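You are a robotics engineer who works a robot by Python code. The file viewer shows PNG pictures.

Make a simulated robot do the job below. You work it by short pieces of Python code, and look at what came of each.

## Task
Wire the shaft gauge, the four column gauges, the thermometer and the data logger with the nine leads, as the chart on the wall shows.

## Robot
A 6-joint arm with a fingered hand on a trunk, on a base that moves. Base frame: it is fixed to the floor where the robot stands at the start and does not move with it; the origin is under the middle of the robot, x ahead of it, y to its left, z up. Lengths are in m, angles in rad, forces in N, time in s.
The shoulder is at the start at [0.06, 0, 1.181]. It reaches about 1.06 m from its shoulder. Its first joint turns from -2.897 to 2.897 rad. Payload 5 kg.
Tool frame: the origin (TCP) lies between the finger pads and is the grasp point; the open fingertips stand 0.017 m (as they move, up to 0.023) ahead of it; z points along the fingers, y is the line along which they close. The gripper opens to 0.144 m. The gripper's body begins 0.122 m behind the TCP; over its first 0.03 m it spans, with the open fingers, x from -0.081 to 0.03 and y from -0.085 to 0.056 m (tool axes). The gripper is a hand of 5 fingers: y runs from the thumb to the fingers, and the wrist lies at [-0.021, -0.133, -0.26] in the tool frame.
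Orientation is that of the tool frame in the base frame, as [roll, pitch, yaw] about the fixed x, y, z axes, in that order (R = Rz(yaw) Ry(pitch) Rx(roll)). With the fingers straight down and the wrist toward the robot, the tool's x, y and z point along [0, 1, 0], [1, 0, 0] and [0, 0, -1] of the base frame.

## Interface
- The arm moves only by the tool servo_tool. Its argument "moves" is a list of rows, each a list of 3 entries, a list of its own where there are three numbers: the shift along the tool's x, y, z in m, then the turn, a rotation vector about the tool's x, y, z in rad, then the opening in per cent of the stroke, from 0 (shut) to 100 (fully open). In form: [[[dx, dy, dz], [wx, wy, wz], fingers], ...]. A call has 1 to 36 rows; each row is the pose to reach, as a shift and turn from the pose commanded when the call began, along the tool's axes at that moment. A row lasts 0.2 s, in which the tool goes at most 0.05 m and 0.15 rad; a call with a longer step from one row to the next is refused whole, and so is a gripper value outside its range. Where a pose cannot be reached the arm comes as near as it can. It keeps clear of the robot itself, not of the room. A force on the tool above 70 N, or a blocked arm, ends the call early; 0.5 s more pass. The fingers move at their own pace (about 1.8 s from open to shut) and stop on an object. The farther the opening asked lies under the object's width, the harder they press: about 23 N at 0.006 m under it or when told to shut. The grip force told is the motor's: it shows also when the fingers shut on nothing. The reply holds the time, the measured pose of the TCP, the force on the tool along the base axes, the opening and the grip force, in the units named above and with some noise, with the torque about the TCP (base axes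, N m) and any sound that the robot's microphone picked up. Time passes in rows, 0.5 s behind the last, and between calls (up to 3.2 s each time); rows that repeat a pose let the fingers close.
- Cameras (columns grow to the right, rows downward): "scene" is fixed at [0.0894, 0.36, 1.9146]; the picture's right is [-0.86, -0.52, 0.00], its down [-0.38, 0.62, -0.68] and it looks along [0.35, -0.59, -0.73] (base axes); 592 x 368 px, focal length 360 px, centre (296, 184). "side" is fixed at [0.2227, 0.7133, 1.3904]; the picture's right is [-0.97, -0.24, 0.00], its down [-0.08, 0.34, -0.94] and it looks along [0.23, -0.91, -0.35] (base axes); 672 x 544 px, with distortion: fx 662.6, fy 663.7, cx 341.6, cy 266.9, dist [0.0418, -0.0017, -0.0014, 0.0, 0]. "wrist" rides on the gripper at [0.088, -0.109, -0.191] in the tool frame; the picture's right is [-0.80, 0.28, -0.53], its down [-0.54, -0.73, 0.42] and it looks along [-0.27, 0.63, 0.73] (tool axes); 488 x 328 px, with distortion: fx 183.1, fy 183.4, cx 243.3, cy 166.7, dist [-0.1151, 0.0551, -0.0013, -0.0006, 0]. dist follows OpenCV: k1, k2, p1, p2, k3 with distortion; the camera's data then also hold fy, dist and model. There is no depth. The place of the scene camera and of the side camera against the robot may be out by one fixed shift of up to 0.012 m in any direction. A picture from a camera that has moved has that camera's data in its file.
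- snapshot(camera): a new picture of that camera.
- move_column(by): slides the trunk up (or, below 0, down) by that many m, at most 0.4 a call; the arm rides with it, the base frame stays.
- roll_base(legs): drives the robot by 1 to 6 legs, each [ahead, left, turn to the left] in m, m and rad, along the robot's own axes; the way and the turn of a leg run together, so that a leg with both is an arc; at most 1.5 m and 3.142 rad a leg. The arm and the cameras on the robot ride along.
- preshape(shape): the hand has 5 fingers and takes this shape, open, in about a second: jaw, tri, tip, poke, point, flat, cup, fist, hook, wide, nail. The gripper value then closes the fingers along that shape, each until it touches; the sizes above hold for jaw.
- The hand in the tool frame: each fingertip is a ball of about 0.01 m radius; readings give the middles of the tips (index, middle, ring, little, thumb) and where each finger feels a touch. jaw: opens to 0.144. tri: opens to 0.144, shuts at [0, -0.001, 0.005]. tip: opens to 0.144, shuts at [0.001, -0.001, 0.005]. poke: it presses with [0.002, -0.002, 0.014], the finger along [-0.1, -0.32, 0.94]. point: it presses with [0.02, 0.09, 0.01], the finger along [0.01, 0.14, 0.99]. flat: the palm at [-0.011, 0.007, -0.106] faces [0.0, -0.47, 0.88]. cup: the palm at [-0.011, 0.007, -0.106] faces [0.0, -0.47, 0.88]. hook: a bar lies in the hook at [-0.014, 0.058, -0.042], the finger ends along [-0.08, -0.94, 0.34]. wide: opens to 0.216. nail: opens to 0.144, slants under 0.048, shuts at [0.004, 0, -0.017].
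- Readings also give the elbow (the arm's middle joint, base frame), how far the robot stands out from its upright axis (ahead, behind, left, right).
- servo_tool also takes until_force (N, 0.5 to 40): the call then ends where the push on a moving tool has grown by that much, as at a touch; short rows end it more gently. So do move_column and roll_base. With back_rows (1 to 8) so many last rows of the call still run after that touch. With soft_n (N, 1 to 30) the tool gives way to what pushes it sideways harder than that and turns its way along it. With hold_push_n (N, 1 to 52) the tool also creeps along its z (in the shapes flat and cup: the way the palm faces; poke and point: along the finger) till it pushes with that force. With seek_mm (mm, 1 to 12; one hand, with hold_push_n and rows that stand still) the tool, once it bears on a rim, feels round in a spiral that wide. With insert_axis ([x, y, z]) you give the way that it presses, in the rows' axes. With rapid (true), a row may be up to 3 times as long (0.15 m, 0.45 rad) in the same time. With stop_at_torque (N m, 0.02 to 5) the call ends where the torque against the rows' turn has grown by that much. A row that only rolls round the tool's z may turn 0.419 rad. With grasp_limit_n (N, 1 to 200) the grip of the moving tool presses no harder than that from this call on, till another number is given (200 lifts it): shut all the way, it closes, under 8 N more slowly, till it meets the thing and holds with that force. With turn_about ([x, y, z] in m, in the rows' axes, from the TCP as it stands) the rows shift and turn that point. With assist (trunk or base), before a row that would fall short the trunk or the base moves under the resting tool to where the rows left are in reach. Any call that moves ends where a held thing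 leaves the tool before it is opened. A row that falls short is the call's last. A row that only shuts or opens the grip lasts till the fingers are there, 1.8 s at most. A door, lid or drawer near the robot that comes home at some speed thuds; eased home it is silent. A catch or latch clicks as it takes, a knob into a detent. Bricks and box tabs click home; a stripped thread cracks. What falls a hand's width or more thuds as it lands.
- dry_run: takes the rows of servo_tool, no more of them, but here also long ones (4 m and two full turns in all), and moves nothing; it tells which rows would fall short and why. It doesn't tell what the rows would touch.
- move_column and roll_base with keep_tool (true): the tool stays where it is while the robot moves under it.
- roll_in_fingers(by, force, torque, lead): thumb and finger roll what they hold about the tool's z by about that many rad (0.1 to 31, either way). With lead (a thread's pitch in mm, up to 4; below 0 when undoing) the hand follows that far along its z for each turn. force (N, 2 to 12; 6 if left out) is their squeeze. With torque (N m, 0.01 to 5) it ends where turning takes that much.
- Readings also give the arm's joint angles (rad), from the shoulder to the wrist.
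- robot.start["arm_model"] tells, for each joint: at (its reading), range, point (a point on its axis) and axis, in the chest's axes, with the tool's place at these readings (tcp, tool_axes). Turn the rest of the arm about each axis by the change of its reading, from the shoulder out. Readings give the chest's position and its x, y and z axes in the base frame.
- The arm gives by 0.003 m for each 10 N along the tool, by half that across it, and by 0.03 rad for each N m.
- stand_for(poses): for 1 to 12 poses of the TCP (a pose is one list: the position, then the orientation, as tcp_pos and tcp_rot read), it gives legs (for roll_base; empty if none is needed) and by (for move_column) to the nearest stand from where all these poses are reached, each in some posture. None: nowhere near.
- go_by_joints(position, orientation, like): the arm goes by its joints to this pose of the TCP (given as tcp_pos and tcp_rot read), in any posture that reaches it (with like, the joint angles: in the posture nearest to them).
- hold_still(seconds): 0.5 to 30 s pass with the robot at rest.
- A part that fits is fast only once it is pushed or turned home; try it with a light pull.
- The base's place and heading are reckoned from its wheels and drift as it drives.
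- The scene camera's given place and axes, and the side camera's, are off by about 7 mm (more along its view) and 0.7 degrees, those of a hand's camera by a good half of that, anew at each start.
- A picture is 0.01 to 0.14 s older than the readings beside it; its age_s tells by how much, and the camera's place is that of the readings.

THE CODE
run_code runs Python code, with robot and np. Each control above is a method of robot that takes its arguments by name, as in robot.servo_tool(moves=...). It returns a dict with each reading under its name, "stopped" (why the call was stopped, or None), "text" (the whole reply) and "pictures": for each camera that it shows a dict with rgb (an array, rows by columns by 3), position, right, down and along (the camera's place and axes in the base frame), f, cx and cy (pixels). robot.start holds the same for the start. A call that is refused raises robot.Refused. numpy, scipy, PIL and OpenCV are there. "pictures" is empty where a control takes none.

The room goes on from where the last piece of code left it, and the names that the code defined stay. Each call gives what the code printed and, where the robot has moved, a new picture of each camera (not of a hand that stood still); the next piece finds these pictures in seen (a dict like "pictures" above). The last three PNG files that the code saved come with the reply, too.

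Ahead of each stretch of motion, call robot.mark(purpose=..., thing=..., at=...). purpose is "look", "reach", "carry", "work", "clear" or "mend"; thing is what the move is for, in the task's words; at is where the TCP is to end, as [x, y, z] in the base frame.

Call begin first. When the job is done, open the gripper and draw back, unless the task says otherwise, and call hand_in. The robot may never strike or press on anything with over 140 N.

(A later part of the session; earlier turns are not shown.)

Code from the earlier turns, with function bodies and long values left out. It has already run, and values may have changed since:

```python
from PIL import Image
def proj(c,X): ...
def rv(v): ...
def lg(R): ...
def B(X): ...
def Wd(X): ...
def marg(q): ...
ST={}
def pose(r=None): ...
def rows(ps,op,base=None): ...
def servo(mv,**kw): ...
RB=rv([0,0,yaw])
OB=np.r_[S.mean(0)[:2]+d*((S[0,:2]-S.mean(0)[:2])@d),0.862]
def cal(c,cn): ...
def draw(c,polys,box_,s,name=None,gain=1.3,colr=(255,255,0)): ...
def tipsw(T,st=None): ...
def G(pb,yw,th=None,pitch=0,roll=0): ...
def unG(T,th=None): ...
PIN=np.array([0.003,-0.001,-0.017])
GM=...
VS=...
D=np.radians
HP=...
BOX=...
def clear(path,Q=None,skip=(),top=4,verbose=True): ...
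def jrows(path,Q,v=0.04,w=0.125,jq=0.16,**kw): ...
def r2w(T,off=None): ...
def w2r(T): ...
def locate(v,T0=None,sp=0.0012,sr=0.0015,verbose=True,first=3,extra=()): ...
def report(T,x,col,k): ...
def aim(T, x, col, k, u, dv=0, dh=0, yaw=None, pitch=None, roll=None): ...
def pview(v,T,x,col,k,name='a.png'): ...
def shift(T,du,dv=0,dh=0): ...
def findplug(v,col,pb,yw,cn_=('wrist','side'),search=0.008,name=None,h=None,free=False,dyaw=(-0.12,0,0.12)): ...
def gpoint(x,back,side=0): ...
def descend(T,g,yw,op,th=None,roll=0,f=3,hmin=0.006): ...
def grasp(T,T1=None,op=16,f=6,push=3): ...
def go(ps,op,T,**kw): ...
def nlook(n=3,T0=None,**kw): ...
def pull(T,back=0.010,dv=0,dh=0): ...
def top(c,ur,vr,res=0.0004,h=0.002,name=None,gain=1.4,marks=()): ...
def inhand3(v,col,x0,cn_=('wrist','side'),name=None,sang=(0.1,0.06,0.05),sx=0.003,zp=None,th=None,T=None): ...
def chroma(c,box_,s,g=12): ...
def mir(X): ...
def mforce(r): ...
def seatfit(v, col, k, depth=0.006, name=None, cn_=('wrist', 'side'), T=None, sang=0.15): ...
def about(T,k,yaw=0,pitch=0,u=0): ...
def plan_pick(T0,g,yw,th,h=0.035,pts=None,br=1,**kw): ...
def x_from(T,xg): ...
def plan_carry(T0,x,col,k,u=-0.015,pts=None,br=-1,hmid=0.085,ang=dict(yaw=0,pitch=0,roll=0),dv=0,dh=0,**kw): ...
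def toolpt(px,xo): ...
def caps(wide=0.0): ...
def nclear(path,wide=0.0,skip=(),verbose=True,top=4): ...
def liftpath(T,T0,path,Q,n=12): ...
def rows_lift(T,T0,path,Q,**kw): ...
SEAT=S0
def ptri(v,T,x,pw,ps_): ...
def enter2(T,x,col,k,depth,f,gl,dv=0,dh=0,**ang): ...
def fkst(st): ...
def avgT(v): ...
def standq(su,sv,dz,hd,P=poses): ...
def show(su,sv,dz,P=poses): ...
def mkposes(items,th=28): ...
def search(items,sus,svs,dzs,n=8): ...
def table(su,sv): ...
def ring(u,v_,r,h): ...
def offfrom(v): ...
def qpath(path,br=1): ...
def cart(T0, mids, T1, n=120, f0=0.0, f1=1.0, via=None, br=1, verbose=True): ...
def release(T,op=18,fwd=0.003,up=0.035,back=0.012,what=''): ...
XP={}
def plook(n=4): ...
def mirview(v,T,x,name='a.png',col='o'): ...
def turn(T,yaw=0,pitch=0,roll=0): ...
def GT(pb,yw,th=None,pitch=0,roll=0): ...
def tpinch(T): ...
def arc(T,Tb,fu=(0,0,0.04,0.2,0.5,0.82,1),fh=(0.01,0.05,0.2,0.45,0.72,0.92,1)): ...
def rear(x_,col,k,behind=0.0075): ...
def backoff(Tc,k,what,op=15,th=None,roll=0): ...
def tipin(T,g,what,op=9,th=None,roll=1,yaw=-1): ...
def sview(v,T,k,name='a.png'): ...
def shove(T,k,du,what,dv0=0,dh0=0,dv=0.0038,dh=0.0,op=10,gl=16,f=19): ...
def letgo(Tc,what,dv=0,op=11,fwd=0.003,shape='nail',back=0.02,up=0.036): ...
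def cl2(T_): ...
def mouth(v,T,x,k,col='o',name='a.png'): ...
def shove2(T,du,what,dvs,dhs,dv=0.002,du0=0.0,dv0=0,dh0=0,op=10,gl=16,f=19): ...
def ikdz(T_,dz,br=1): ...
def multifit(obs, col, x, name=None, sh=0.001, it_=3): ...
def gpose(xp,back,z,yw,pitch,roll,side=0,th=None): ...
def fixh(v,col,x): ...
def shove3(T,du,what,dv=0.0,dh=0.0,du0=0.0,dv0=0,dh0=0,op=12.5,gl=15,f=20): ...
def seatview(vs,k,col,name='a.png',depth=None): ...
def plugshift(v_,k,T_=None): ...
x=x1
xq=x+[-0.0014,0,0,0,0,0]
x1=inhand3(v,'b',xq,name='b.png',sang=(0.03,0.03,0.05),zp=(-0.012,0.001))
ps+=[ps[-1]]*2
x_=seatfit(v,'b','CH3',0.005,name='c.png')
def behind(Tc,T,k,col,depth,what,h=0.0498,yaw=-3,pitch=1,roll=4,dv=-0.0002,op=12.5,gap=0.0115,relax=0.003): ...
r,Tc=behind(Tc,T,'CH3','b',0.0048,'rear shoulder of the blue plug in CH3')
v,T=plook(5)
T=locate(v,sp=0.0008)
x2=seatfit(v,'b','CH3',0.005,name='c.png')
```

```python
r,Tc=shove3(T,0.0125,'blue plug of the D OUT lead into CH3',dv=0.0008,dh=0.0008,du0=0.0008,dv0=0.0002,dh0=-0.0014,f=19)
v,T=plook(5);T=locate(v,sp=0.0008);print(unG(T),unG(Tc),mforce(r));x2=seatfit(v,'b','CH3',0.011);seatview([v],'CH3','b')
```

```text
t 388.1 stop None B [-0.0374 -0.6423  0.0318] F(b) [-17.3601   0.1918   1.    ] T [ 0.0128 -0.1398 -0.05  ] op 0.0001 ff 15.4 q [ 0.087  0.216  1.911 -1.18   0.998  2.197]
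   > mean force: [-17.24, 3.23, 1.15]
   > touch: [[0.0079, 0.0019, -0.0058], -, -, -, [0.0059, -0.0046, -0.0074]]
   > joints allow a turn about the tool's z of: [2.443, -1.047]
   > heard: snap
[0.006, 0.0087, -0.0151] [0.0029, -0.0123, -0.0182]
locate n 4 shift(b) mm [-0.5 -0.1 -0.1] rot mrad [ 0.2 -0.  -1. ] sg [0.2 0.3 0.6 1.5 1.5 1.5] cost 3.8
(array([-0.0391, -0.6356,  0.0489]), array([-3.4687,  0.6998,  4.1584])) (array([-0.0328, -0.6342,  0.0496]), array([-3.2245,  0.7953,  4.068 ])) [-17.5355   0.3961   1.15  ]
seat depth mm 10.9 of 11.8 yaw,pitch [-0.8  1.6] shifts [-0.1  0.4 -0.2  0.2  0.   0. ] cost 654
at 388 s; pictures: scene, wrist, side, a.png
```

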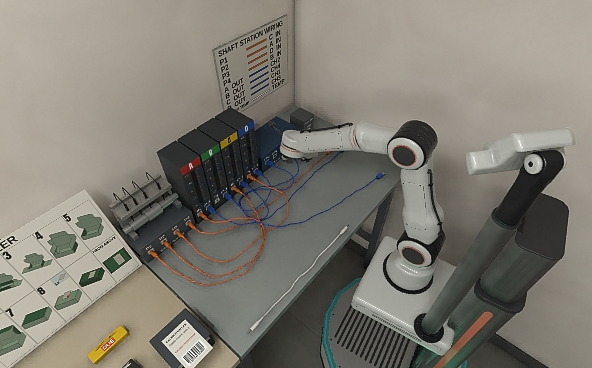

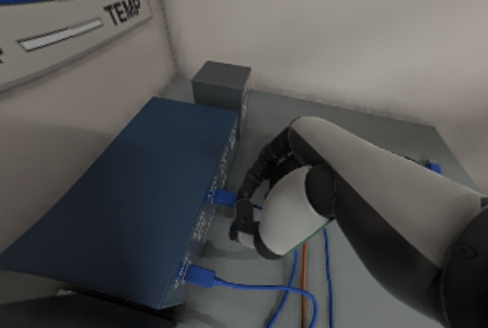

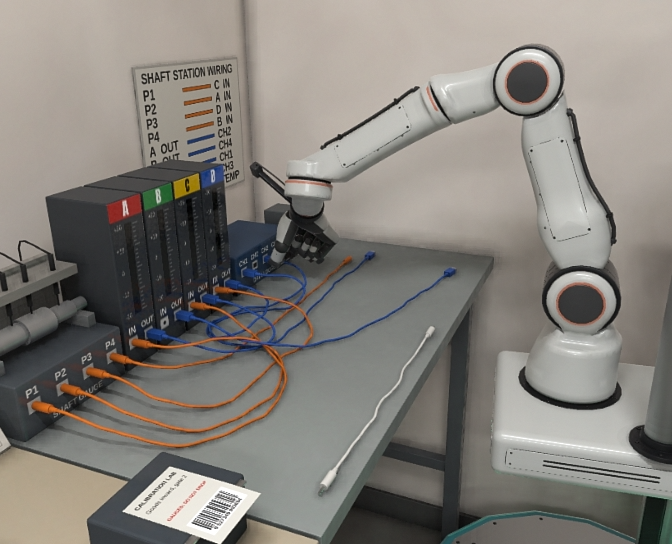

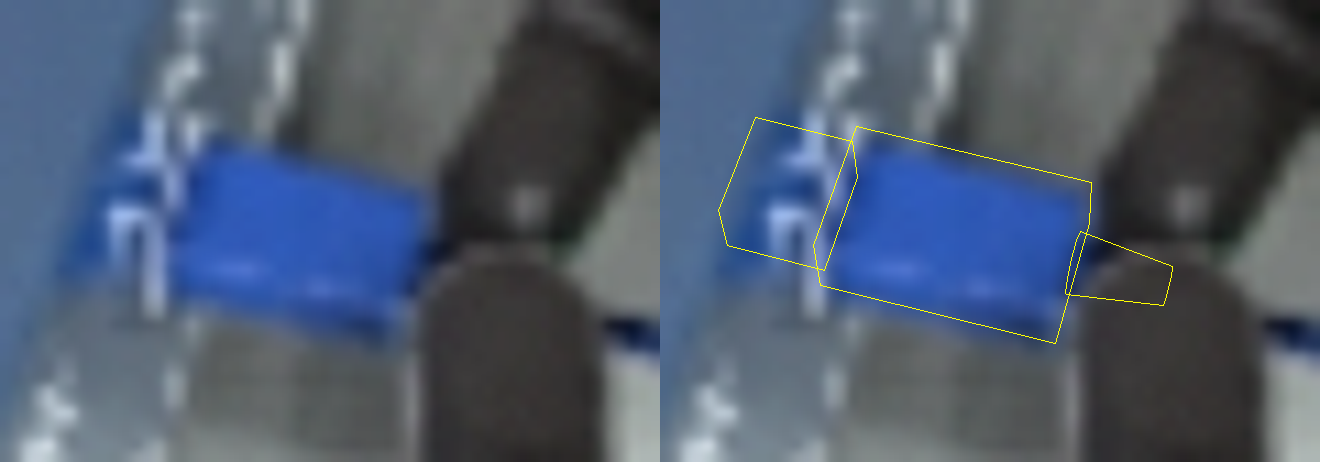

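```python
f_=pull(Tc,0.0098,-0.001,0);Tc=shift(Tc,-0.0098,-0.001,0);print(mforce(ST).round(1),ST['fingertips'][0],ST['fingertips'][4])
v,T=plook(4);T=locate(v,sp=0.0008);print(unG(T),unG(Tc));seatview([v],'CH3','b')
SEAT['CH3']='b'
TH=D(30)
for k,col in (('R3','o'),('R4','b')): XP[k]=findplug(v,col,XP[k][:2],XP[k][2],cn_=('side',),search=0.004)
xg=np.array([-0.128,-0.807,D(-90.6),0.005,0,0]);g=gpoint(xg,0.025);yw=xg[2]-D(3)
T1=G([*g,0.032],yw);T0=shift(Tc,-0.002,0,0.012)
path,Q=cart(T0,[(-0.07,-0.648,0.082),(-0.125,-0.70,0.082),(-0.135,-0.765,0.06)],T1,f0=0.1,f1=0.95)
print(min(marg(q) for q in Q));clear([G([*g,0.0105],yw)])
```

```text
t 389.3 stop None B [-0.0405 -0.6421  0.0318] F(b) [1.1842 0.1943 1.2   ] T [-0.0149 -0.0328  0.    ] op 0.0001 ff 15.0 q [ 0.087  0.201  1.929 -1.182  0.991  2.201]
   > mean force: [0.94, -0.04, 0.93]
   > touch: [[0.0062, 0.002, -0.0064], -, -, -, [0.0057, -0.0035, -0.0072]]
   > joints allow a turn about the tool's z of: [2.443, -1.047]
[0.9 0.1 0.9] [0.0058, 0.0073, -0.0152] [0.0025, -0.0111, -0.0178]
locate n 4 shift(b) mm [-0.2 -0.1  0.1] rot mrad [ 0.1 -0.  -1. ] sg [0.2 0.3 0.6 1.5 1.5 1.4] cost 4.4
(array([-0.0423, -0.6356,  0.0496]), array([-3.1779,  0.6593,  4.017 ])) (array([-0.0426, -0.6352,  0.0496]), array([-3.2245,  0.7953,  4.068 ]))
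plug front [-0.1319 -0.8022  0.005 ] yaw,pitch,roll [-93.1   0.    0. ] cost 81 n [197]
plug front [-0.1677 -0.846   0.0042] yaw,pitch,roll [-90.6   0.    0. ] cost 151 n [242]
clear [(('lit', 'table'), 0.026, 119), (('wrist', 'cols'), 0.026, 83), (('ring', 'table'), 0.032, 119), (('ip', 'logger'), 0.033, 0), (('thumb', 'logger'), 0.033, 0)]
plug clear mm [(('idx', 'CH3'), 9.2, 0), (('thumb', 'CH3'), 11.1, 0), (('idx2', 'CH3'), 28.0, 0), (('thumb', 'CH1'), 34.2, 0)]
qmin [ 0.07  0.12  1.14 -1.41  1.01  2.12] qmax [ 0.32  0.77  1.95 -1.15  2.41  2.36]
0.45017949446228167
clear [(('lit', 'table'), 0.004, 0), (('ring', 'table'), 0.011, 0), (('ring2', 'table'), 0.014, 0), (('mid', 'table'), 0.016, 0)]
at 389 s; pictures: scene, wrist, side, a.png
```

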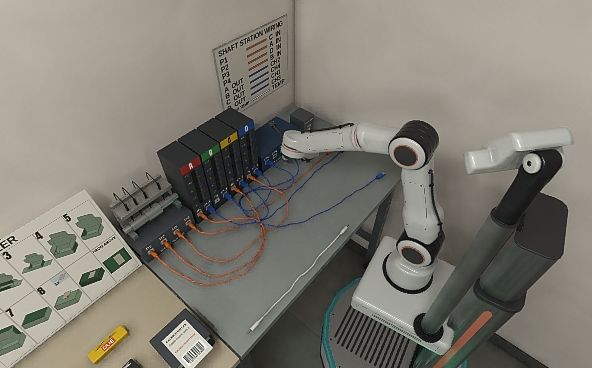

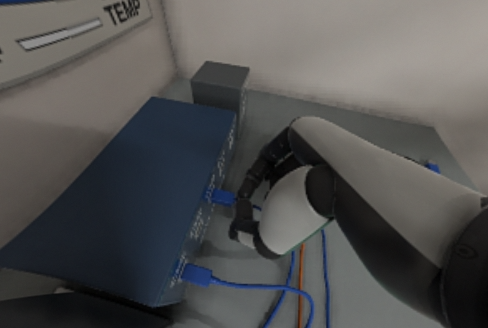

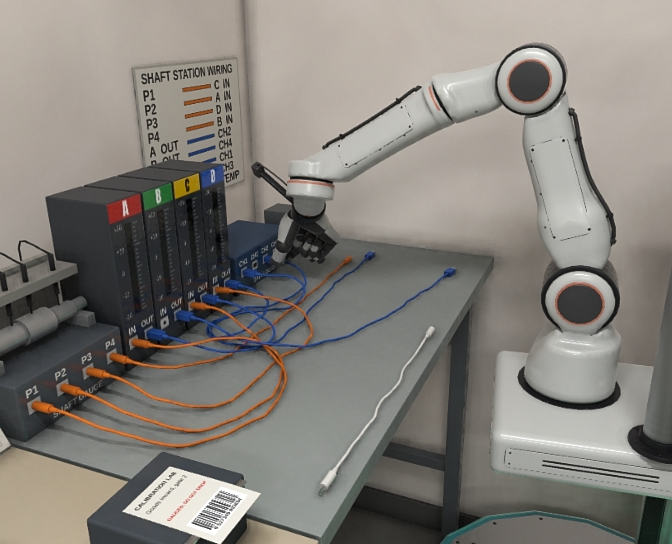

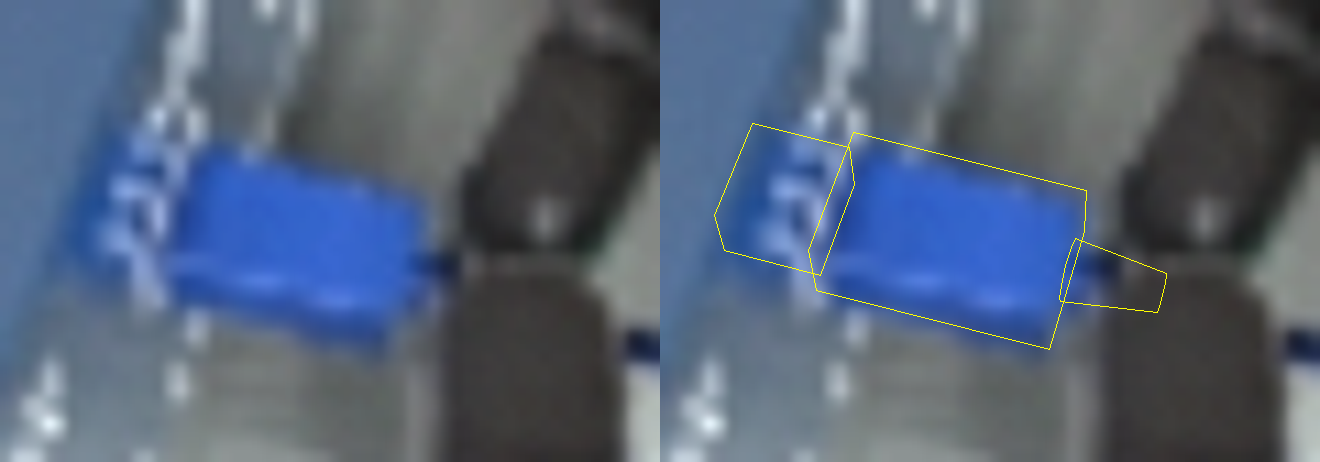

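```python
ps=[shift(Tc,-0.0018),shift(Tc,-0.0032),shift(Tc,-0.0032)]
r=servo(rows(ps,0,Tc));Tc=ps[-1];print(mforce(r).round(1))
T0=shift(Tc,-0.001,0,0.012)
robot.mark(purpose='clear',thing='blue plug seated in CH3',at=[float(x_) for x_ in w2r(T0)[0]])
path,Q=cart(T0,[(-0.072,-0.648,0.082),(-0.125,-0.70,0.082),(-0.135,-0.765,0.06)],T1,f0=0.1,f1=0.95,verbose=False)
ps=[Tc,shift(Tc,0,0,0.002),shift(Tc,-0.0003,0,0.006),T0]+jrows(path,Q,r0=1)
robot.mark(purpose='reach',thing='free orange plug of the P4 lead',at=[float(x_) for x_ in w2r(G([*g,0.0105],yw))[0]])
r=go(ps,13.5,Tc)
v,T=plook(4);print(unG(T))
xg=findplug(v,'o',xg[:2],xg[2],cn_=('wrist',),name='b.png');print(x_from(T,xg))
XP['R4']=findplug(v,'b',(-0.1642,-0.8494),D(-90),cn_=('wrist',),search=0.004)
c2=cal(v['side'],'side');uv=proj(c2,Wd([-0.02,-0.59,0.044]))[0];draw(c2,[],(uv[0]-45,uv[1]-35,uv[0]+55,uv[1]+35),9,name='a.png',gain=1.6)
```

```text
t 390.0 stop None B [-0.0441 -0.6417  0.032 ] F(b) [2.5657 0.421  1.1   ] T [-0.0063  0.1003 -0.03  ] op 0.0001 ff 15.3 q [ 0.086  0.194  1.941 -1.183  0.99   2.204]
   > touch: [[0.006, 0.0003, -0.0078], -, -, -, [0.0065, -0.0046, -0.0074]]
   > joints allow a turn about the tool's z of: [2.443, -0.873]
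[2.6 0.4 1.1]
t 395.3 stop None B [-0.1346 -0.7943  0.0151] F(b) [ 0.6584  0.3107 -0.2   ] T [ 0.0115 -0.0082  0.01  ] op 0.021 ff 0.0 q [ 0.312  0.764  1.152 -1.393  2.381  2.347]
   > joints allow a turn about the tool's z of: [0.698, -2.967]
(array([-0.1277, -0.7842,  0.0314]), array([-93.3434,   0.1627,   0.1443]))
plug front [-0.1298 -0.8053  0.005 ] yaw,pitch,roll [-90.6   0.    0. ] cost 173 n [410]
[ 0.0211 -0.0009 -0.0264  0.0487 -0.003  -0.0024]
plug front [-0.1662 -0.8545  0.0042] yaw,pitch,roll [-90.1   0.    0. ] cost 272 n [669]
at 395 s; pictures: scene, wrist, side, b.png, a.png
```

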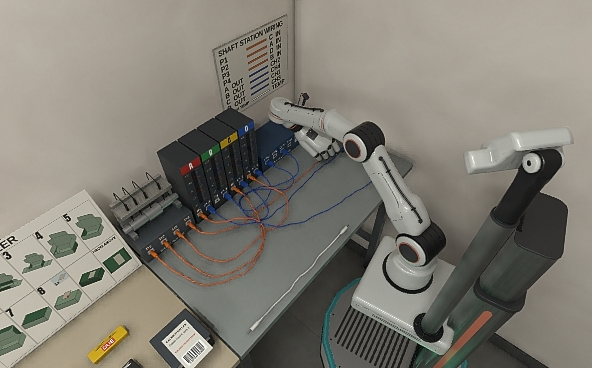

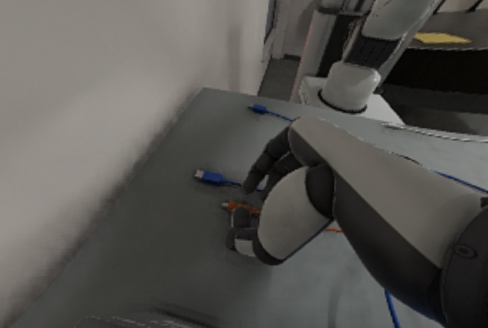

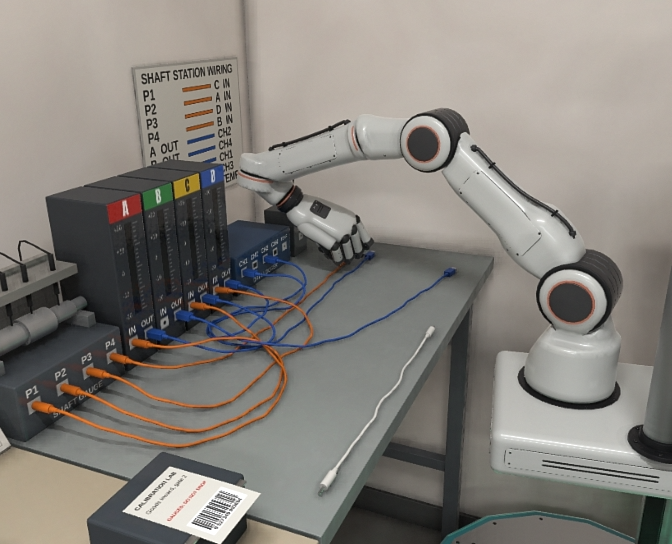

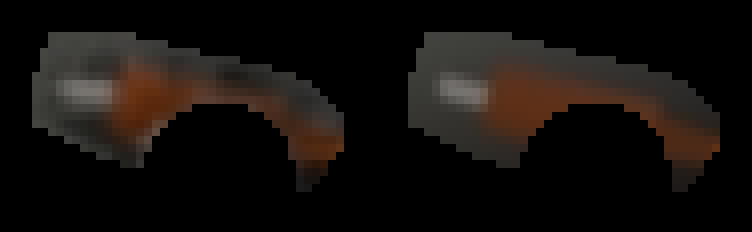

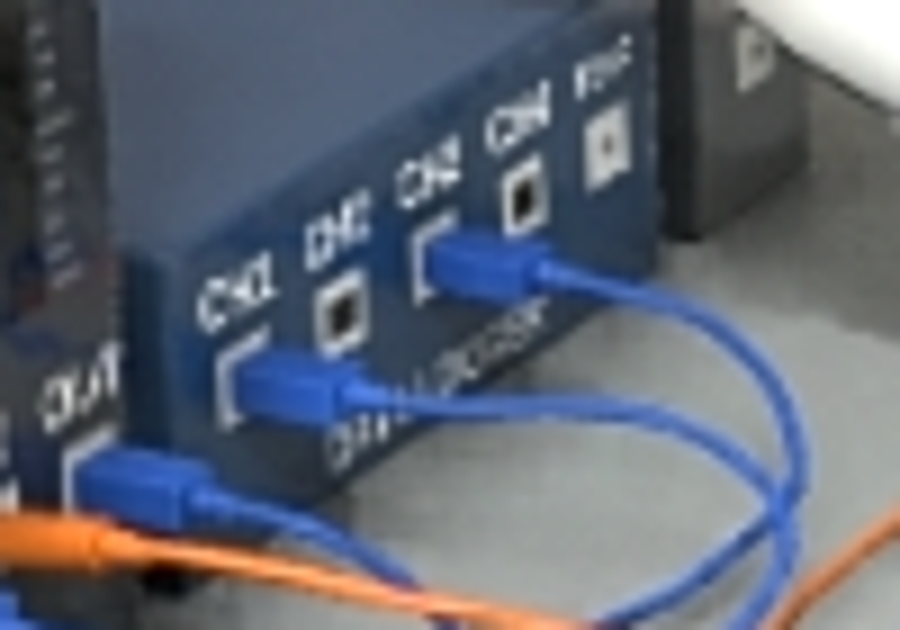

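```python
print(xg, unG(T), ST['opening'] if 'opening' in ST else ST.keys())
print(ST['text'])
Image.fromarray(v['wrist']['rgb'].astype(np.uint8)).resize((976,656),Image.BICUBIC).save('a.png')
Image.fromarray(v['side']['rgb'].astype(np.uint8)).resize((1344,1088),Image.BICUBIC).save('b.png')
Image.fromarray(v['scene']['rgb'].astype(np.uint8)).resize((1184,736),Image.BICUBIC).save('c.png')
```

```text
[-0.1298 -0.8053 -1.5805  0.005   0.      0.    ] (array([-0.1277, -0.7842,  0.0314]), array([-93.3434,   0.1627,   0.1443])) 0.021
time: 395.3
tcp_pos: [0.5581, -0.7169, 0.8771]
tcp_rot: [-3.138, -0.527, -1.8]
force: [0.7, 0.2, -0.2]
torque: [0.01, -0.01, 0.01]
opening: 0.021
finger_force: 0.0
shape: nail
fingertips: [[0.0037, 0.0209, -0.0158], [-0.0118, -0.005, -0.0683], [-0.035, -0.0102, -0.0789], [-0.0513, -0.012, -0.0882], [0.0014, -0.0216, -0.0182]]
joint angles: [0.312, 0.764, 0.0, 1.152, -1.393, 2.381, 2.347]
elbow: [0.3432, -0.4764, 1.1952]
joints allow a turn about the tool's z of: [0.698, -2.967]
trunk travel left (down, up): [-0.375, 0.215]
robot x, y, heading: [0.0245, -0.388, -0.005]
stands out: [0.764, 0.319, 0.319, 0.34]
chest position: [0.0234, -0.3887, 0.9653]
chest axes: [[1.0, -0.0091, -0.0014], [0.0091, 1.0, 0.0003], [0.0014, -0.0003, 1.0]]
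at 395 s; pictures: a.png, b.png, c.png
```

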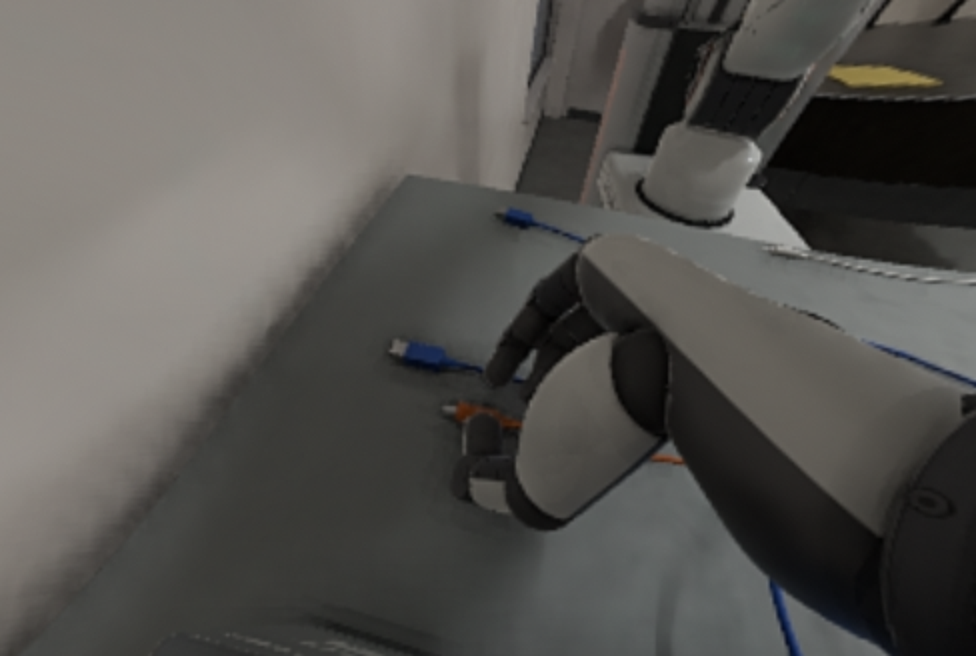

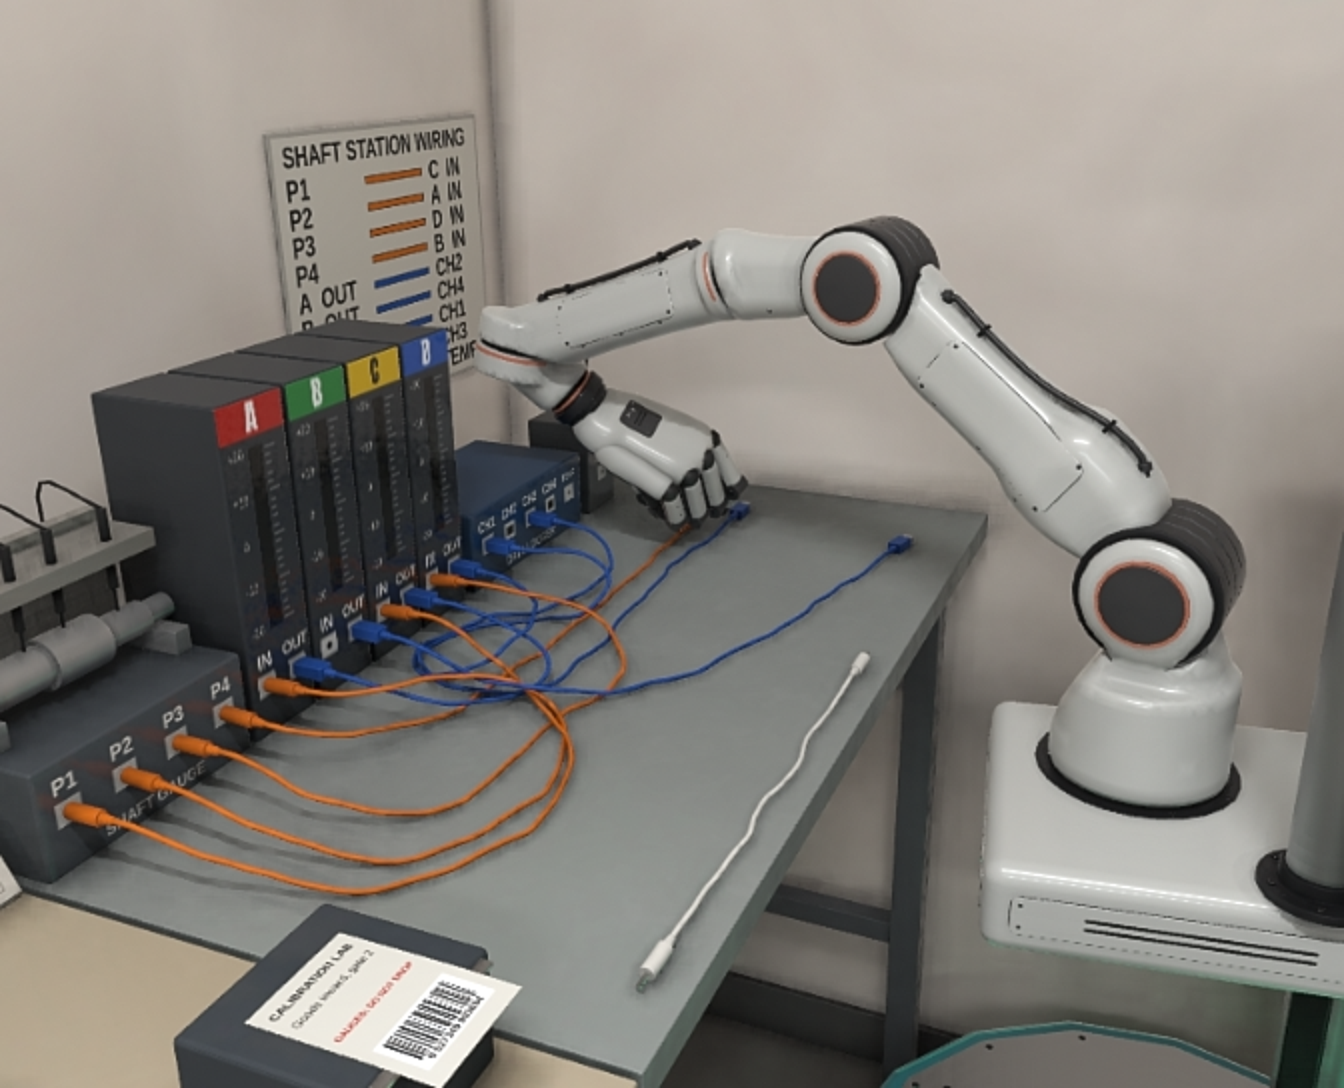

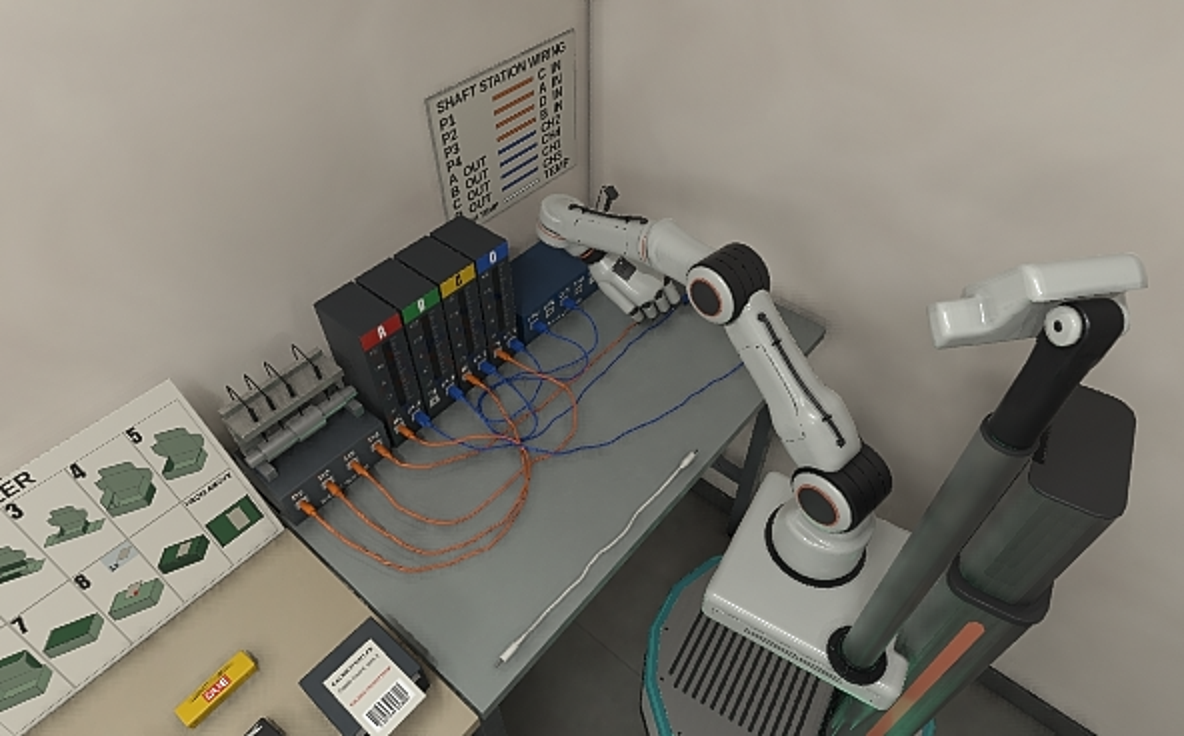

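```python
g_=gpoint(xg,0.025)
Tg=G([*g_,0.008],xg[2]-D(3))
robot.mark(purpose='reach',thing="free plug of P4's orange lead",at=[float(x) for x in w2r(Tg)[0]])
r=descend(T,g_,xg[2]-D(3),13.5)
v,T=plook();print(unG(T))
try:
    T2=locate(v,sp=0.0008);print(unG(T2))
except Exception as e: print('loc',e)
T=v['T']
xg2=findplug(v,'o',xg[:2],xg[2],cn_=('wrist',),search=0,name='a.png')
print(gpoint(xg2,0.025),unG(T)[0])
```

```text
t 397.5 stop stopped in row 9: the force on the tool changed by as much as was asked; the commanded pose now lies on the row's line, as far along as the tool got B [-0.1361 -0.7879 -0.0072] F(b) [ 0.0162 -0.0987 -0.1   ] T [0.0066 0.0214 0.02  ] op 0.0207 ff 0.1 q [ 0.305  0.773  1.189 -1.333  2.309  2.424]
   > joints allow a turn about the tool's z of: [0.524, -2.967]
   > stopped in row 9: the force on the tool changed by as much as was asked; the commanded pose now lies on the row's line, as far along as the tool got
(array([-0.1299, -0.7784,  0.0104]), array([-93.2654,   0.1559,   0.0844]))
locate n 0 shift(b) mm [0. 0. 0.] rot mrad [0. 0. 0.] sg [0.8 0.8 0.8 1.5 1.5 1.5] cost 0.0
(array([-0.1299, -0.7784,  0.0104]), array([-93.2654,   0.1559,   0.0844]))
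plug front [-0.1284 -0.8037  0.005 ] yaw,pitch,roll [-87.8   0.    0. ] cost 234 n [570]
[-0.1294 -0.7787] [-0.1299 -0.7784  0.0104]
at 398 s; pictures: scene, wrist, side, a.png
```

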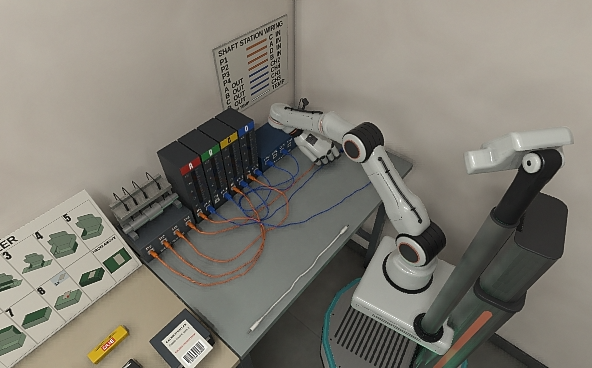

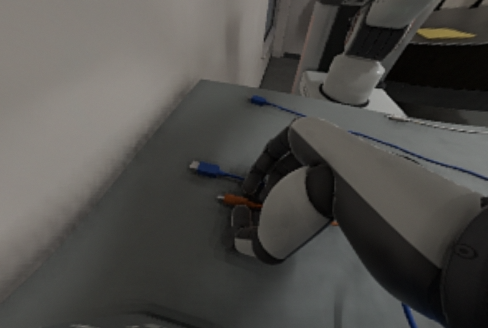

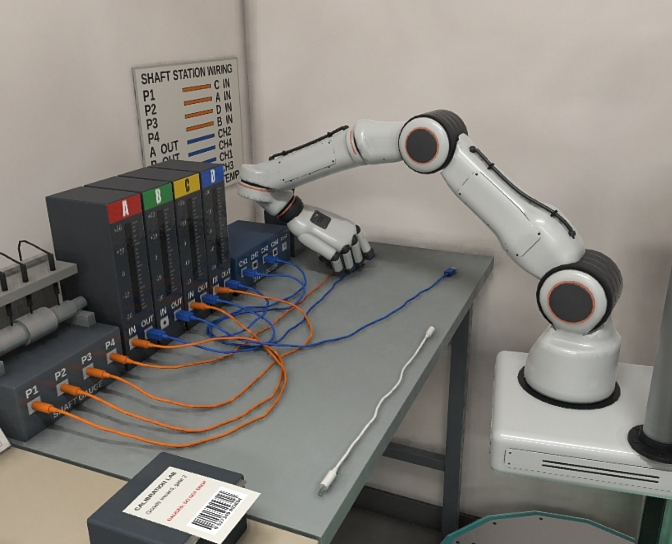

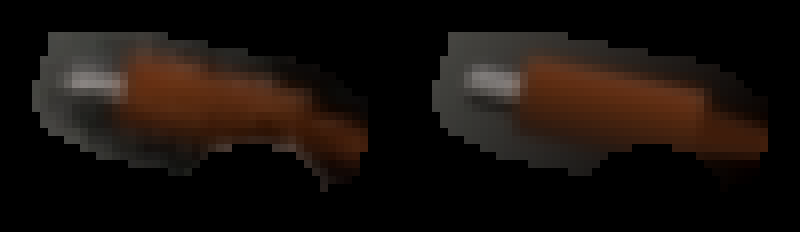

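```python
xg=xg2
g_=gpoint(xg,0.025);ub,e_=unG(T)
T1=G([g_[0],g_[1],ub[2]],D(-92.5))
r=grasp(T,T1,op=13.5,f=4)
v,T=plook();print(unG(T))
x0=x_from(T,xg);print((x0[:3]*1000).round(1),np.degrees(x0[3:]).round(1))
x=inhand3(v,'o',x0,cn_=('wrist',),name='a.png')
```

```text
t 399.3 stop None B [-0.1357 -0.7882 -0.0076] F(b) [ 0.4256 -0.7409  3.8   ] T [ 0.0113 -0.0691 -0.01  ] op 0.005 ff 4.1 q [ 0.305  0.777  1.187 -1.337  2.311  2.409]
   > mean force: [-0.02, 0.13, 3.34]
   > touch: [[0.0025, 0.0038, -0.013], -, -, -, [0.0007, -0.0109, -0.0124]]
   > joints allow a turn about the tool's z of: [0.524, -2.967]
[0.0053, 0.0106, -0.016] [0.0044, -0.0149, -0.0179]
(array([-0.1292, -0.7785,  0.0096]), array([-92.8447,  -0.2425,  -0.2215]))
[25.2  2.  -4.4] [5.1 0.3 0.2]
in hand mm [25.3  2.7 -5.3] [5.7 0.9 0.2] at pinch y,z [ 0.2 -5.7] prior [ 0.6 -6.4] shift [0. 0. 0.] cost 321
at 399 s; pictures: scene, wrist, side, a.png
```

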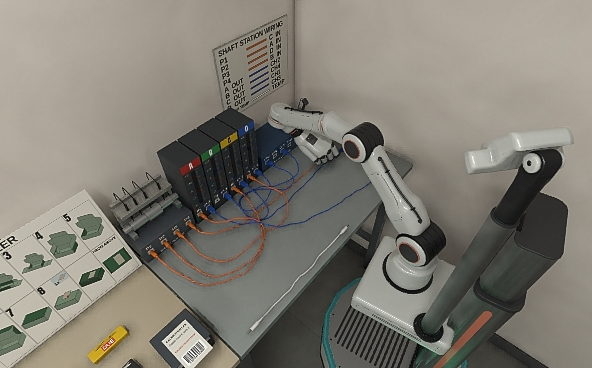

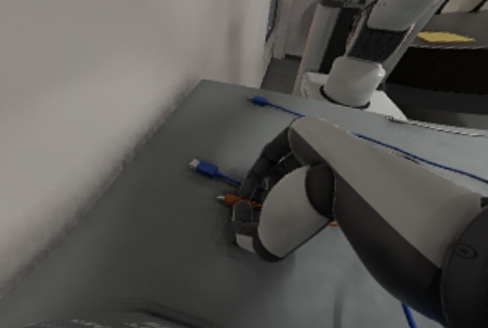

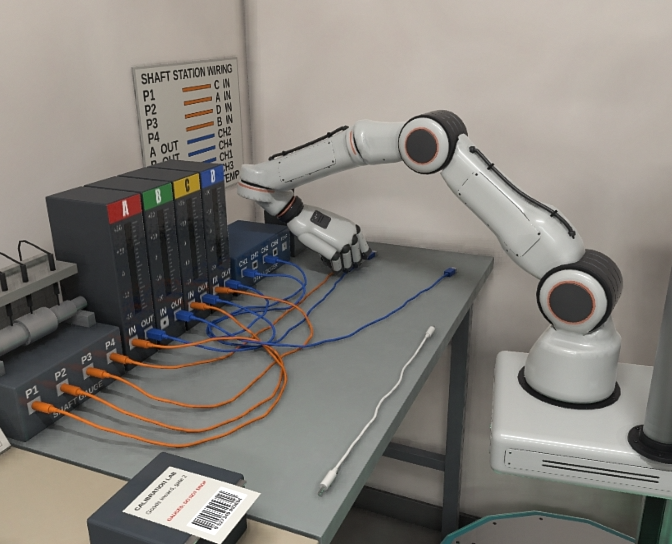

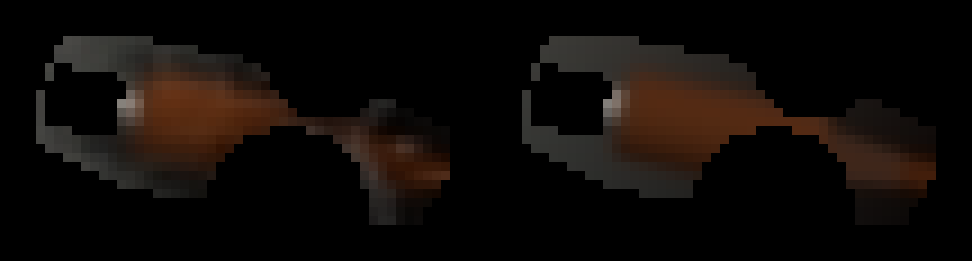

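```python
cs=cal(v['side'],'side');csc=cal(v['scene'],'scene')
top(csc,(-0.45,0.02),(0.05,-0.9),res=0.0008,name='a.png')
draw(cs,[],(100,250,400,400),4.5,name='b.png',gain=1.4)
print(OB,RB)
print({k:(np.round(a,3).tolist(),np.round(b,3).tolist()) for k,(a,b) in BOX.items()})
print(HP)
```

```text
[0.8196 0.0451 0.862 ] [[ 0.9868  0.1619  0.    ]
 [-0.1619  0.9868  0.    ]
 [ 0.      0.      1.    ]]
{'gauge': ([0.0, -0.178, 0.0], [0.15, 0.026, 0.078]), 'gtop': ([0.045, -0.178, 0.0], [0.15, 0.026, 0.2]), 'cols': ([0.0, -0.5, 0.0], [0.125, -0.18, 0.278]), 'logger': ([0.0, -0.752, 0.0], [0.142, -0.518, 0.085]), 'thermo': ([0.0, -0.842, 0.0], [0.062, -0.78, 0.11]), 'table': ([-0.45, -0.95, -0.03], [0.23, 0.6, -0.002]), 'wall': ([-2.0, -1.5, -1.0], [1.0, -0.975, 2.0]), 'back': ([0.225, -2.0, -1.0], [1, 2, 2])}
{'idx': ([0.004, 0.016, -0.016], 0.009), 'thumb': ([0.003, -0.017, -0.018], 0.011), 'dip': ([0.006, 0.045, -0.026], 0.011), 'pip': ([0.009, 0.066, -0.05], 0.011), 'mcp': ([0.012, 0.05, -0.11], 0.014), 'ip': ([0.003, -0.052, -0.025], 0.013), 'tmcp': ([0.002, -0.06, -0.072], 0.016), 'tbase': ([0.008, -0.034, -0.115], 0.026), 'mid': ([-0.012, 0.04, -0.042], 0.011), 'mid2': ([-0.012, 0.008, -0.044], 0.01), 'ring': ([-0.036, 0.035, -0.05], 0.011), 'ring2': ([-0.036, 0.005, -0.053], 0.01), 'lit': ([-0.063, 0.022, -0.057], 0.01), 'lit2': ([-0.056, 0.0, -0.068], 0.01), 'palm': ([-0.066, 0.02, -0.115], 0.016), 'cam': ([0.091, -0.118, -0.204], 0.018), 'flange': ([-0.021, -0.08, -0.19], 0.043), 'wrist': ([-0.021, -0.133, -0.26], 0.06)}
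at 399 s; pictures: a.png, b.png
```

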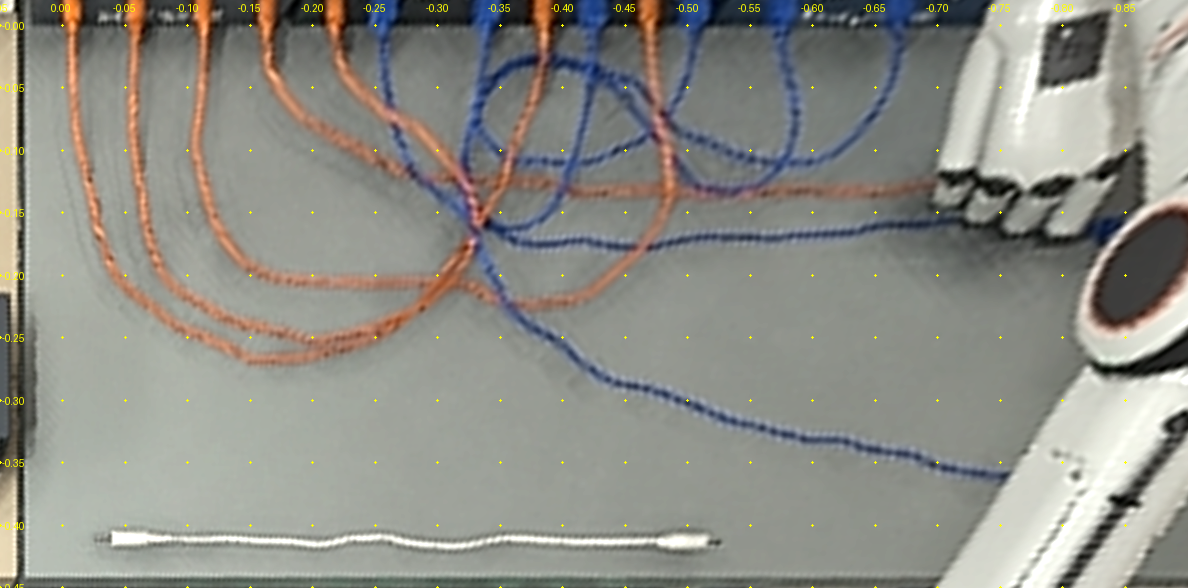

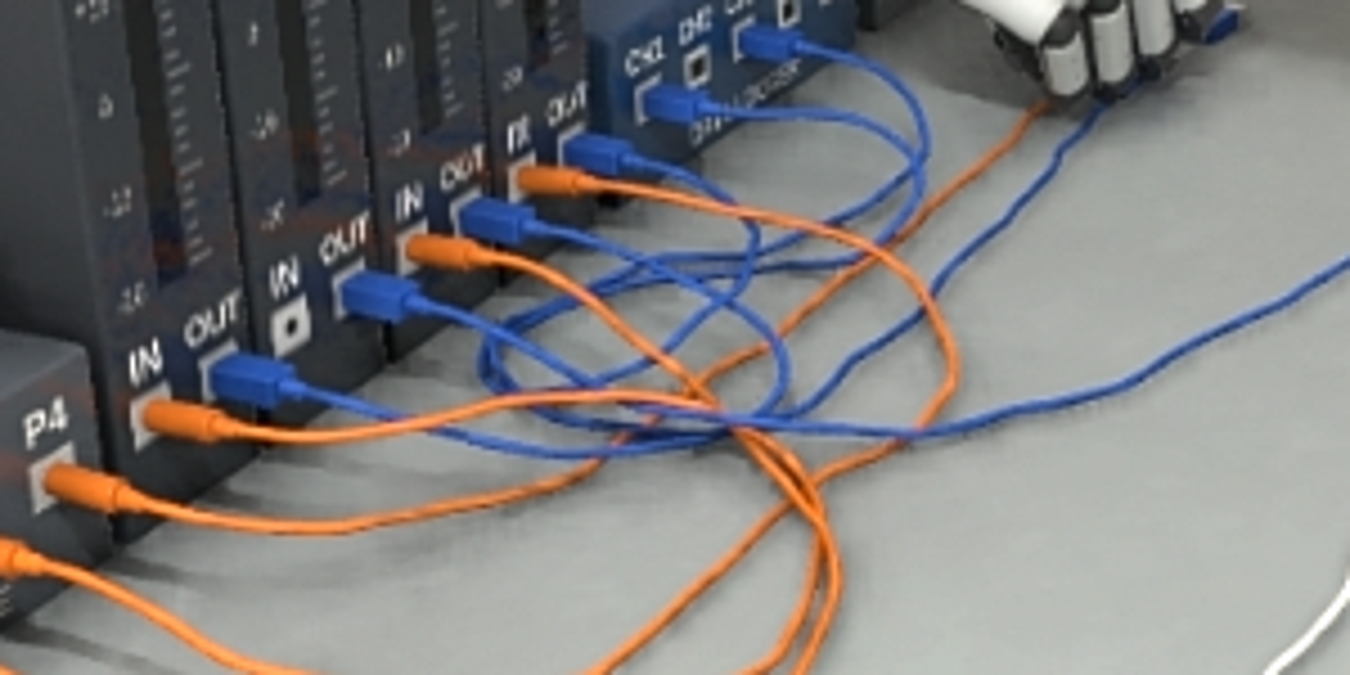

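```python
xn=np.array([0.025,0.002,-0.0068,D(2),D(2),0])
T0=shift(T,-0.002,0,0.02)
Te=G([-0.06,VS['BI'],0.052],D(-2),None,D(-3))
Te=aim(Te,xn,'o','BI',-0.016,0,0.001,yaw=1,pitch=-2)
print(unG(Te),cl2(Te))
for mids,f0,f1 in [([(-0.175,-0.70,0.075),(-0.2,-0.52,0.09),(-0.17,-0.36,0.09),(-0.10,-0.289,0.074)],0.0,0.8),
                   ([(-0.17,-0.70,0.075),(-0.19,-0.52,0.09),(-0.165,-0.36,0.09),(-0.10,-0.289,0.074)],0.0,0.6)]:
    path,Q=cart(T0,mids,Te,f0=f0,f1=f1)
    print(len(jrows(path,Q)))
```

```text
(array([-0.0496, -0.2827,  0.0538]), array([-1.0012, -4.0012, -0.035 ])) [ 4.7  4.  34.4]
clear [(('wrist', 'cols'), 0.023, 18), (('lit', 'table'), 0.024, 0), (('ring', 'table'), 0.03, 0), (('ring2', 'table'), 0.033, 0), (('cam', 'cols'), 0.034, 119)]
plug clear mm [(('thumb', 'AO'), 4.0, 119), (('idx', 'BO'), 4.7, 119), (('idx2', 'BO'), 4.8, 119), (('thumb', 'AI'), 24.5, 119)]
qmin [-0.6   0.13  1.18 -1.38  1.69  2.13] qmax [ 0.31  0.75  1.91 -1.26  2.36  2.42]
20
clear [(('lit', 'table'), 0.024, 0), (('wrist', 'cols'), 0.026, 15), (('ring', 'table'), 0.03, 0), (('ring2', 'table'), 0.033, 0), (('cam', 'cols'), 0.034, 119)]
plug clear mm [(('thumb', 'AO'), 4.0, 119), (('idx', 'BO'), 4.7, 119), (('idx2', 'BO'), 4.8, 119), (('thumb', 'AI'), 24.5, 119)]
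qmin [-0.59 -0.02  1.18 -1.38  1.53  2.13] qmax [ 0.31  0.75  2.08 -1.26  2.36  2.4 ]
22
at 399 s; pictures: none, as the robot has not moved
```

```python
Te=aim(Te,xn,'o','BI',-0.017,0,0.001,yaw=1,pitch=-2)
mids=[(-0.175,-0.70,0.075),(-0.198,-0.52,0.09),(-0.168,-0.36,0.09),(-0.10,-0.289,0.074)]
path,Q=cart(T0,mids,Te,f0=0,f1=0.75)
ps=rows_lift(T,T0,path,Q)
robot.mark(purpose='carry',thing="P4's orange lead to B IN",at=[float(a) for a in w2r(Te)[0]])
Tc=r2w(pose())
r=servo(rows(ps,0,Tc),grasp_limit_n=4)
print(r['fingertips'][0],r['fingertips'][4])
v,T=nlook(4);print(unG(T))
x=inhand3(v,'o',xn,name='a.png');report(T,x,'o','BI')
pview(v,T,x,'o','BI','b.png')
```

```text
clear [(('lit', 'table'), 0.024, 0), (('wrist', 'cols'), 0.025, 17), (('ring', 'table'), 0.03, 0), (('ring2', 'table'), 0.033, 0), (('mid', 'table'), 0.035, 0)]
plug clear mm [(('thumb', 'AO'), 4.3, 119), (('idx', 'BO'), 4.9, 119), (('idx2', 'BO'), 5.0, 119), (('thumb', 'AI'), 24.7, 119)]
qmin [-0.59  0.1   1.18 -1.38  1.66  2.14] qmax [ 0.31  0.75  1.95 -1.26  2.36  2.41]
t 404.4 stop None B [-0.044  -0.2916  0.0375] F(b) [ 0.4772  0.1796 -0.7   ] T [-0.0131  0.0181 -0.03  ] op 0.0038 ff 2.9 q [-0.532  0.576  1.381 -1.288  1.703  2.135]
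   > touch: [[0.0018, 0.004, -0.0132], -, -, -, [0.0025, -0.007, -0.0117]]
   > joints allow a turn about the tool's z of: [1.571, -1.92]
[0.0053, 0.0107, -0.0147] [0.0033, -0.0152, -0.0176]
locate n 14 shift(b) mm [-0.5 -0.  -1.7] rot mrad [-0.   4.5 -0.6] sg [0.2 0.3 0.3 1.4 1.5 1. ] cost 15.2
(array([-0.0481, -0.2842,  0.0536]), array([-1.2221, -4.0927, -0.0817]))
in hand mm [25.5  2.6 -5.7] [4.4 1.8 0. ] at pinch y,z [ 0.7 -6.5] prior [ 0.7 -7.1] shift [-0.  -0.1  0.2] cost 437
tip-socket mm [-14.   -0.6   1.8] yaw,pitch,roll [ 3.1 -2.3  0.2]
at 404 s; pictures: scene, wrist, side, a.png, b.png
```

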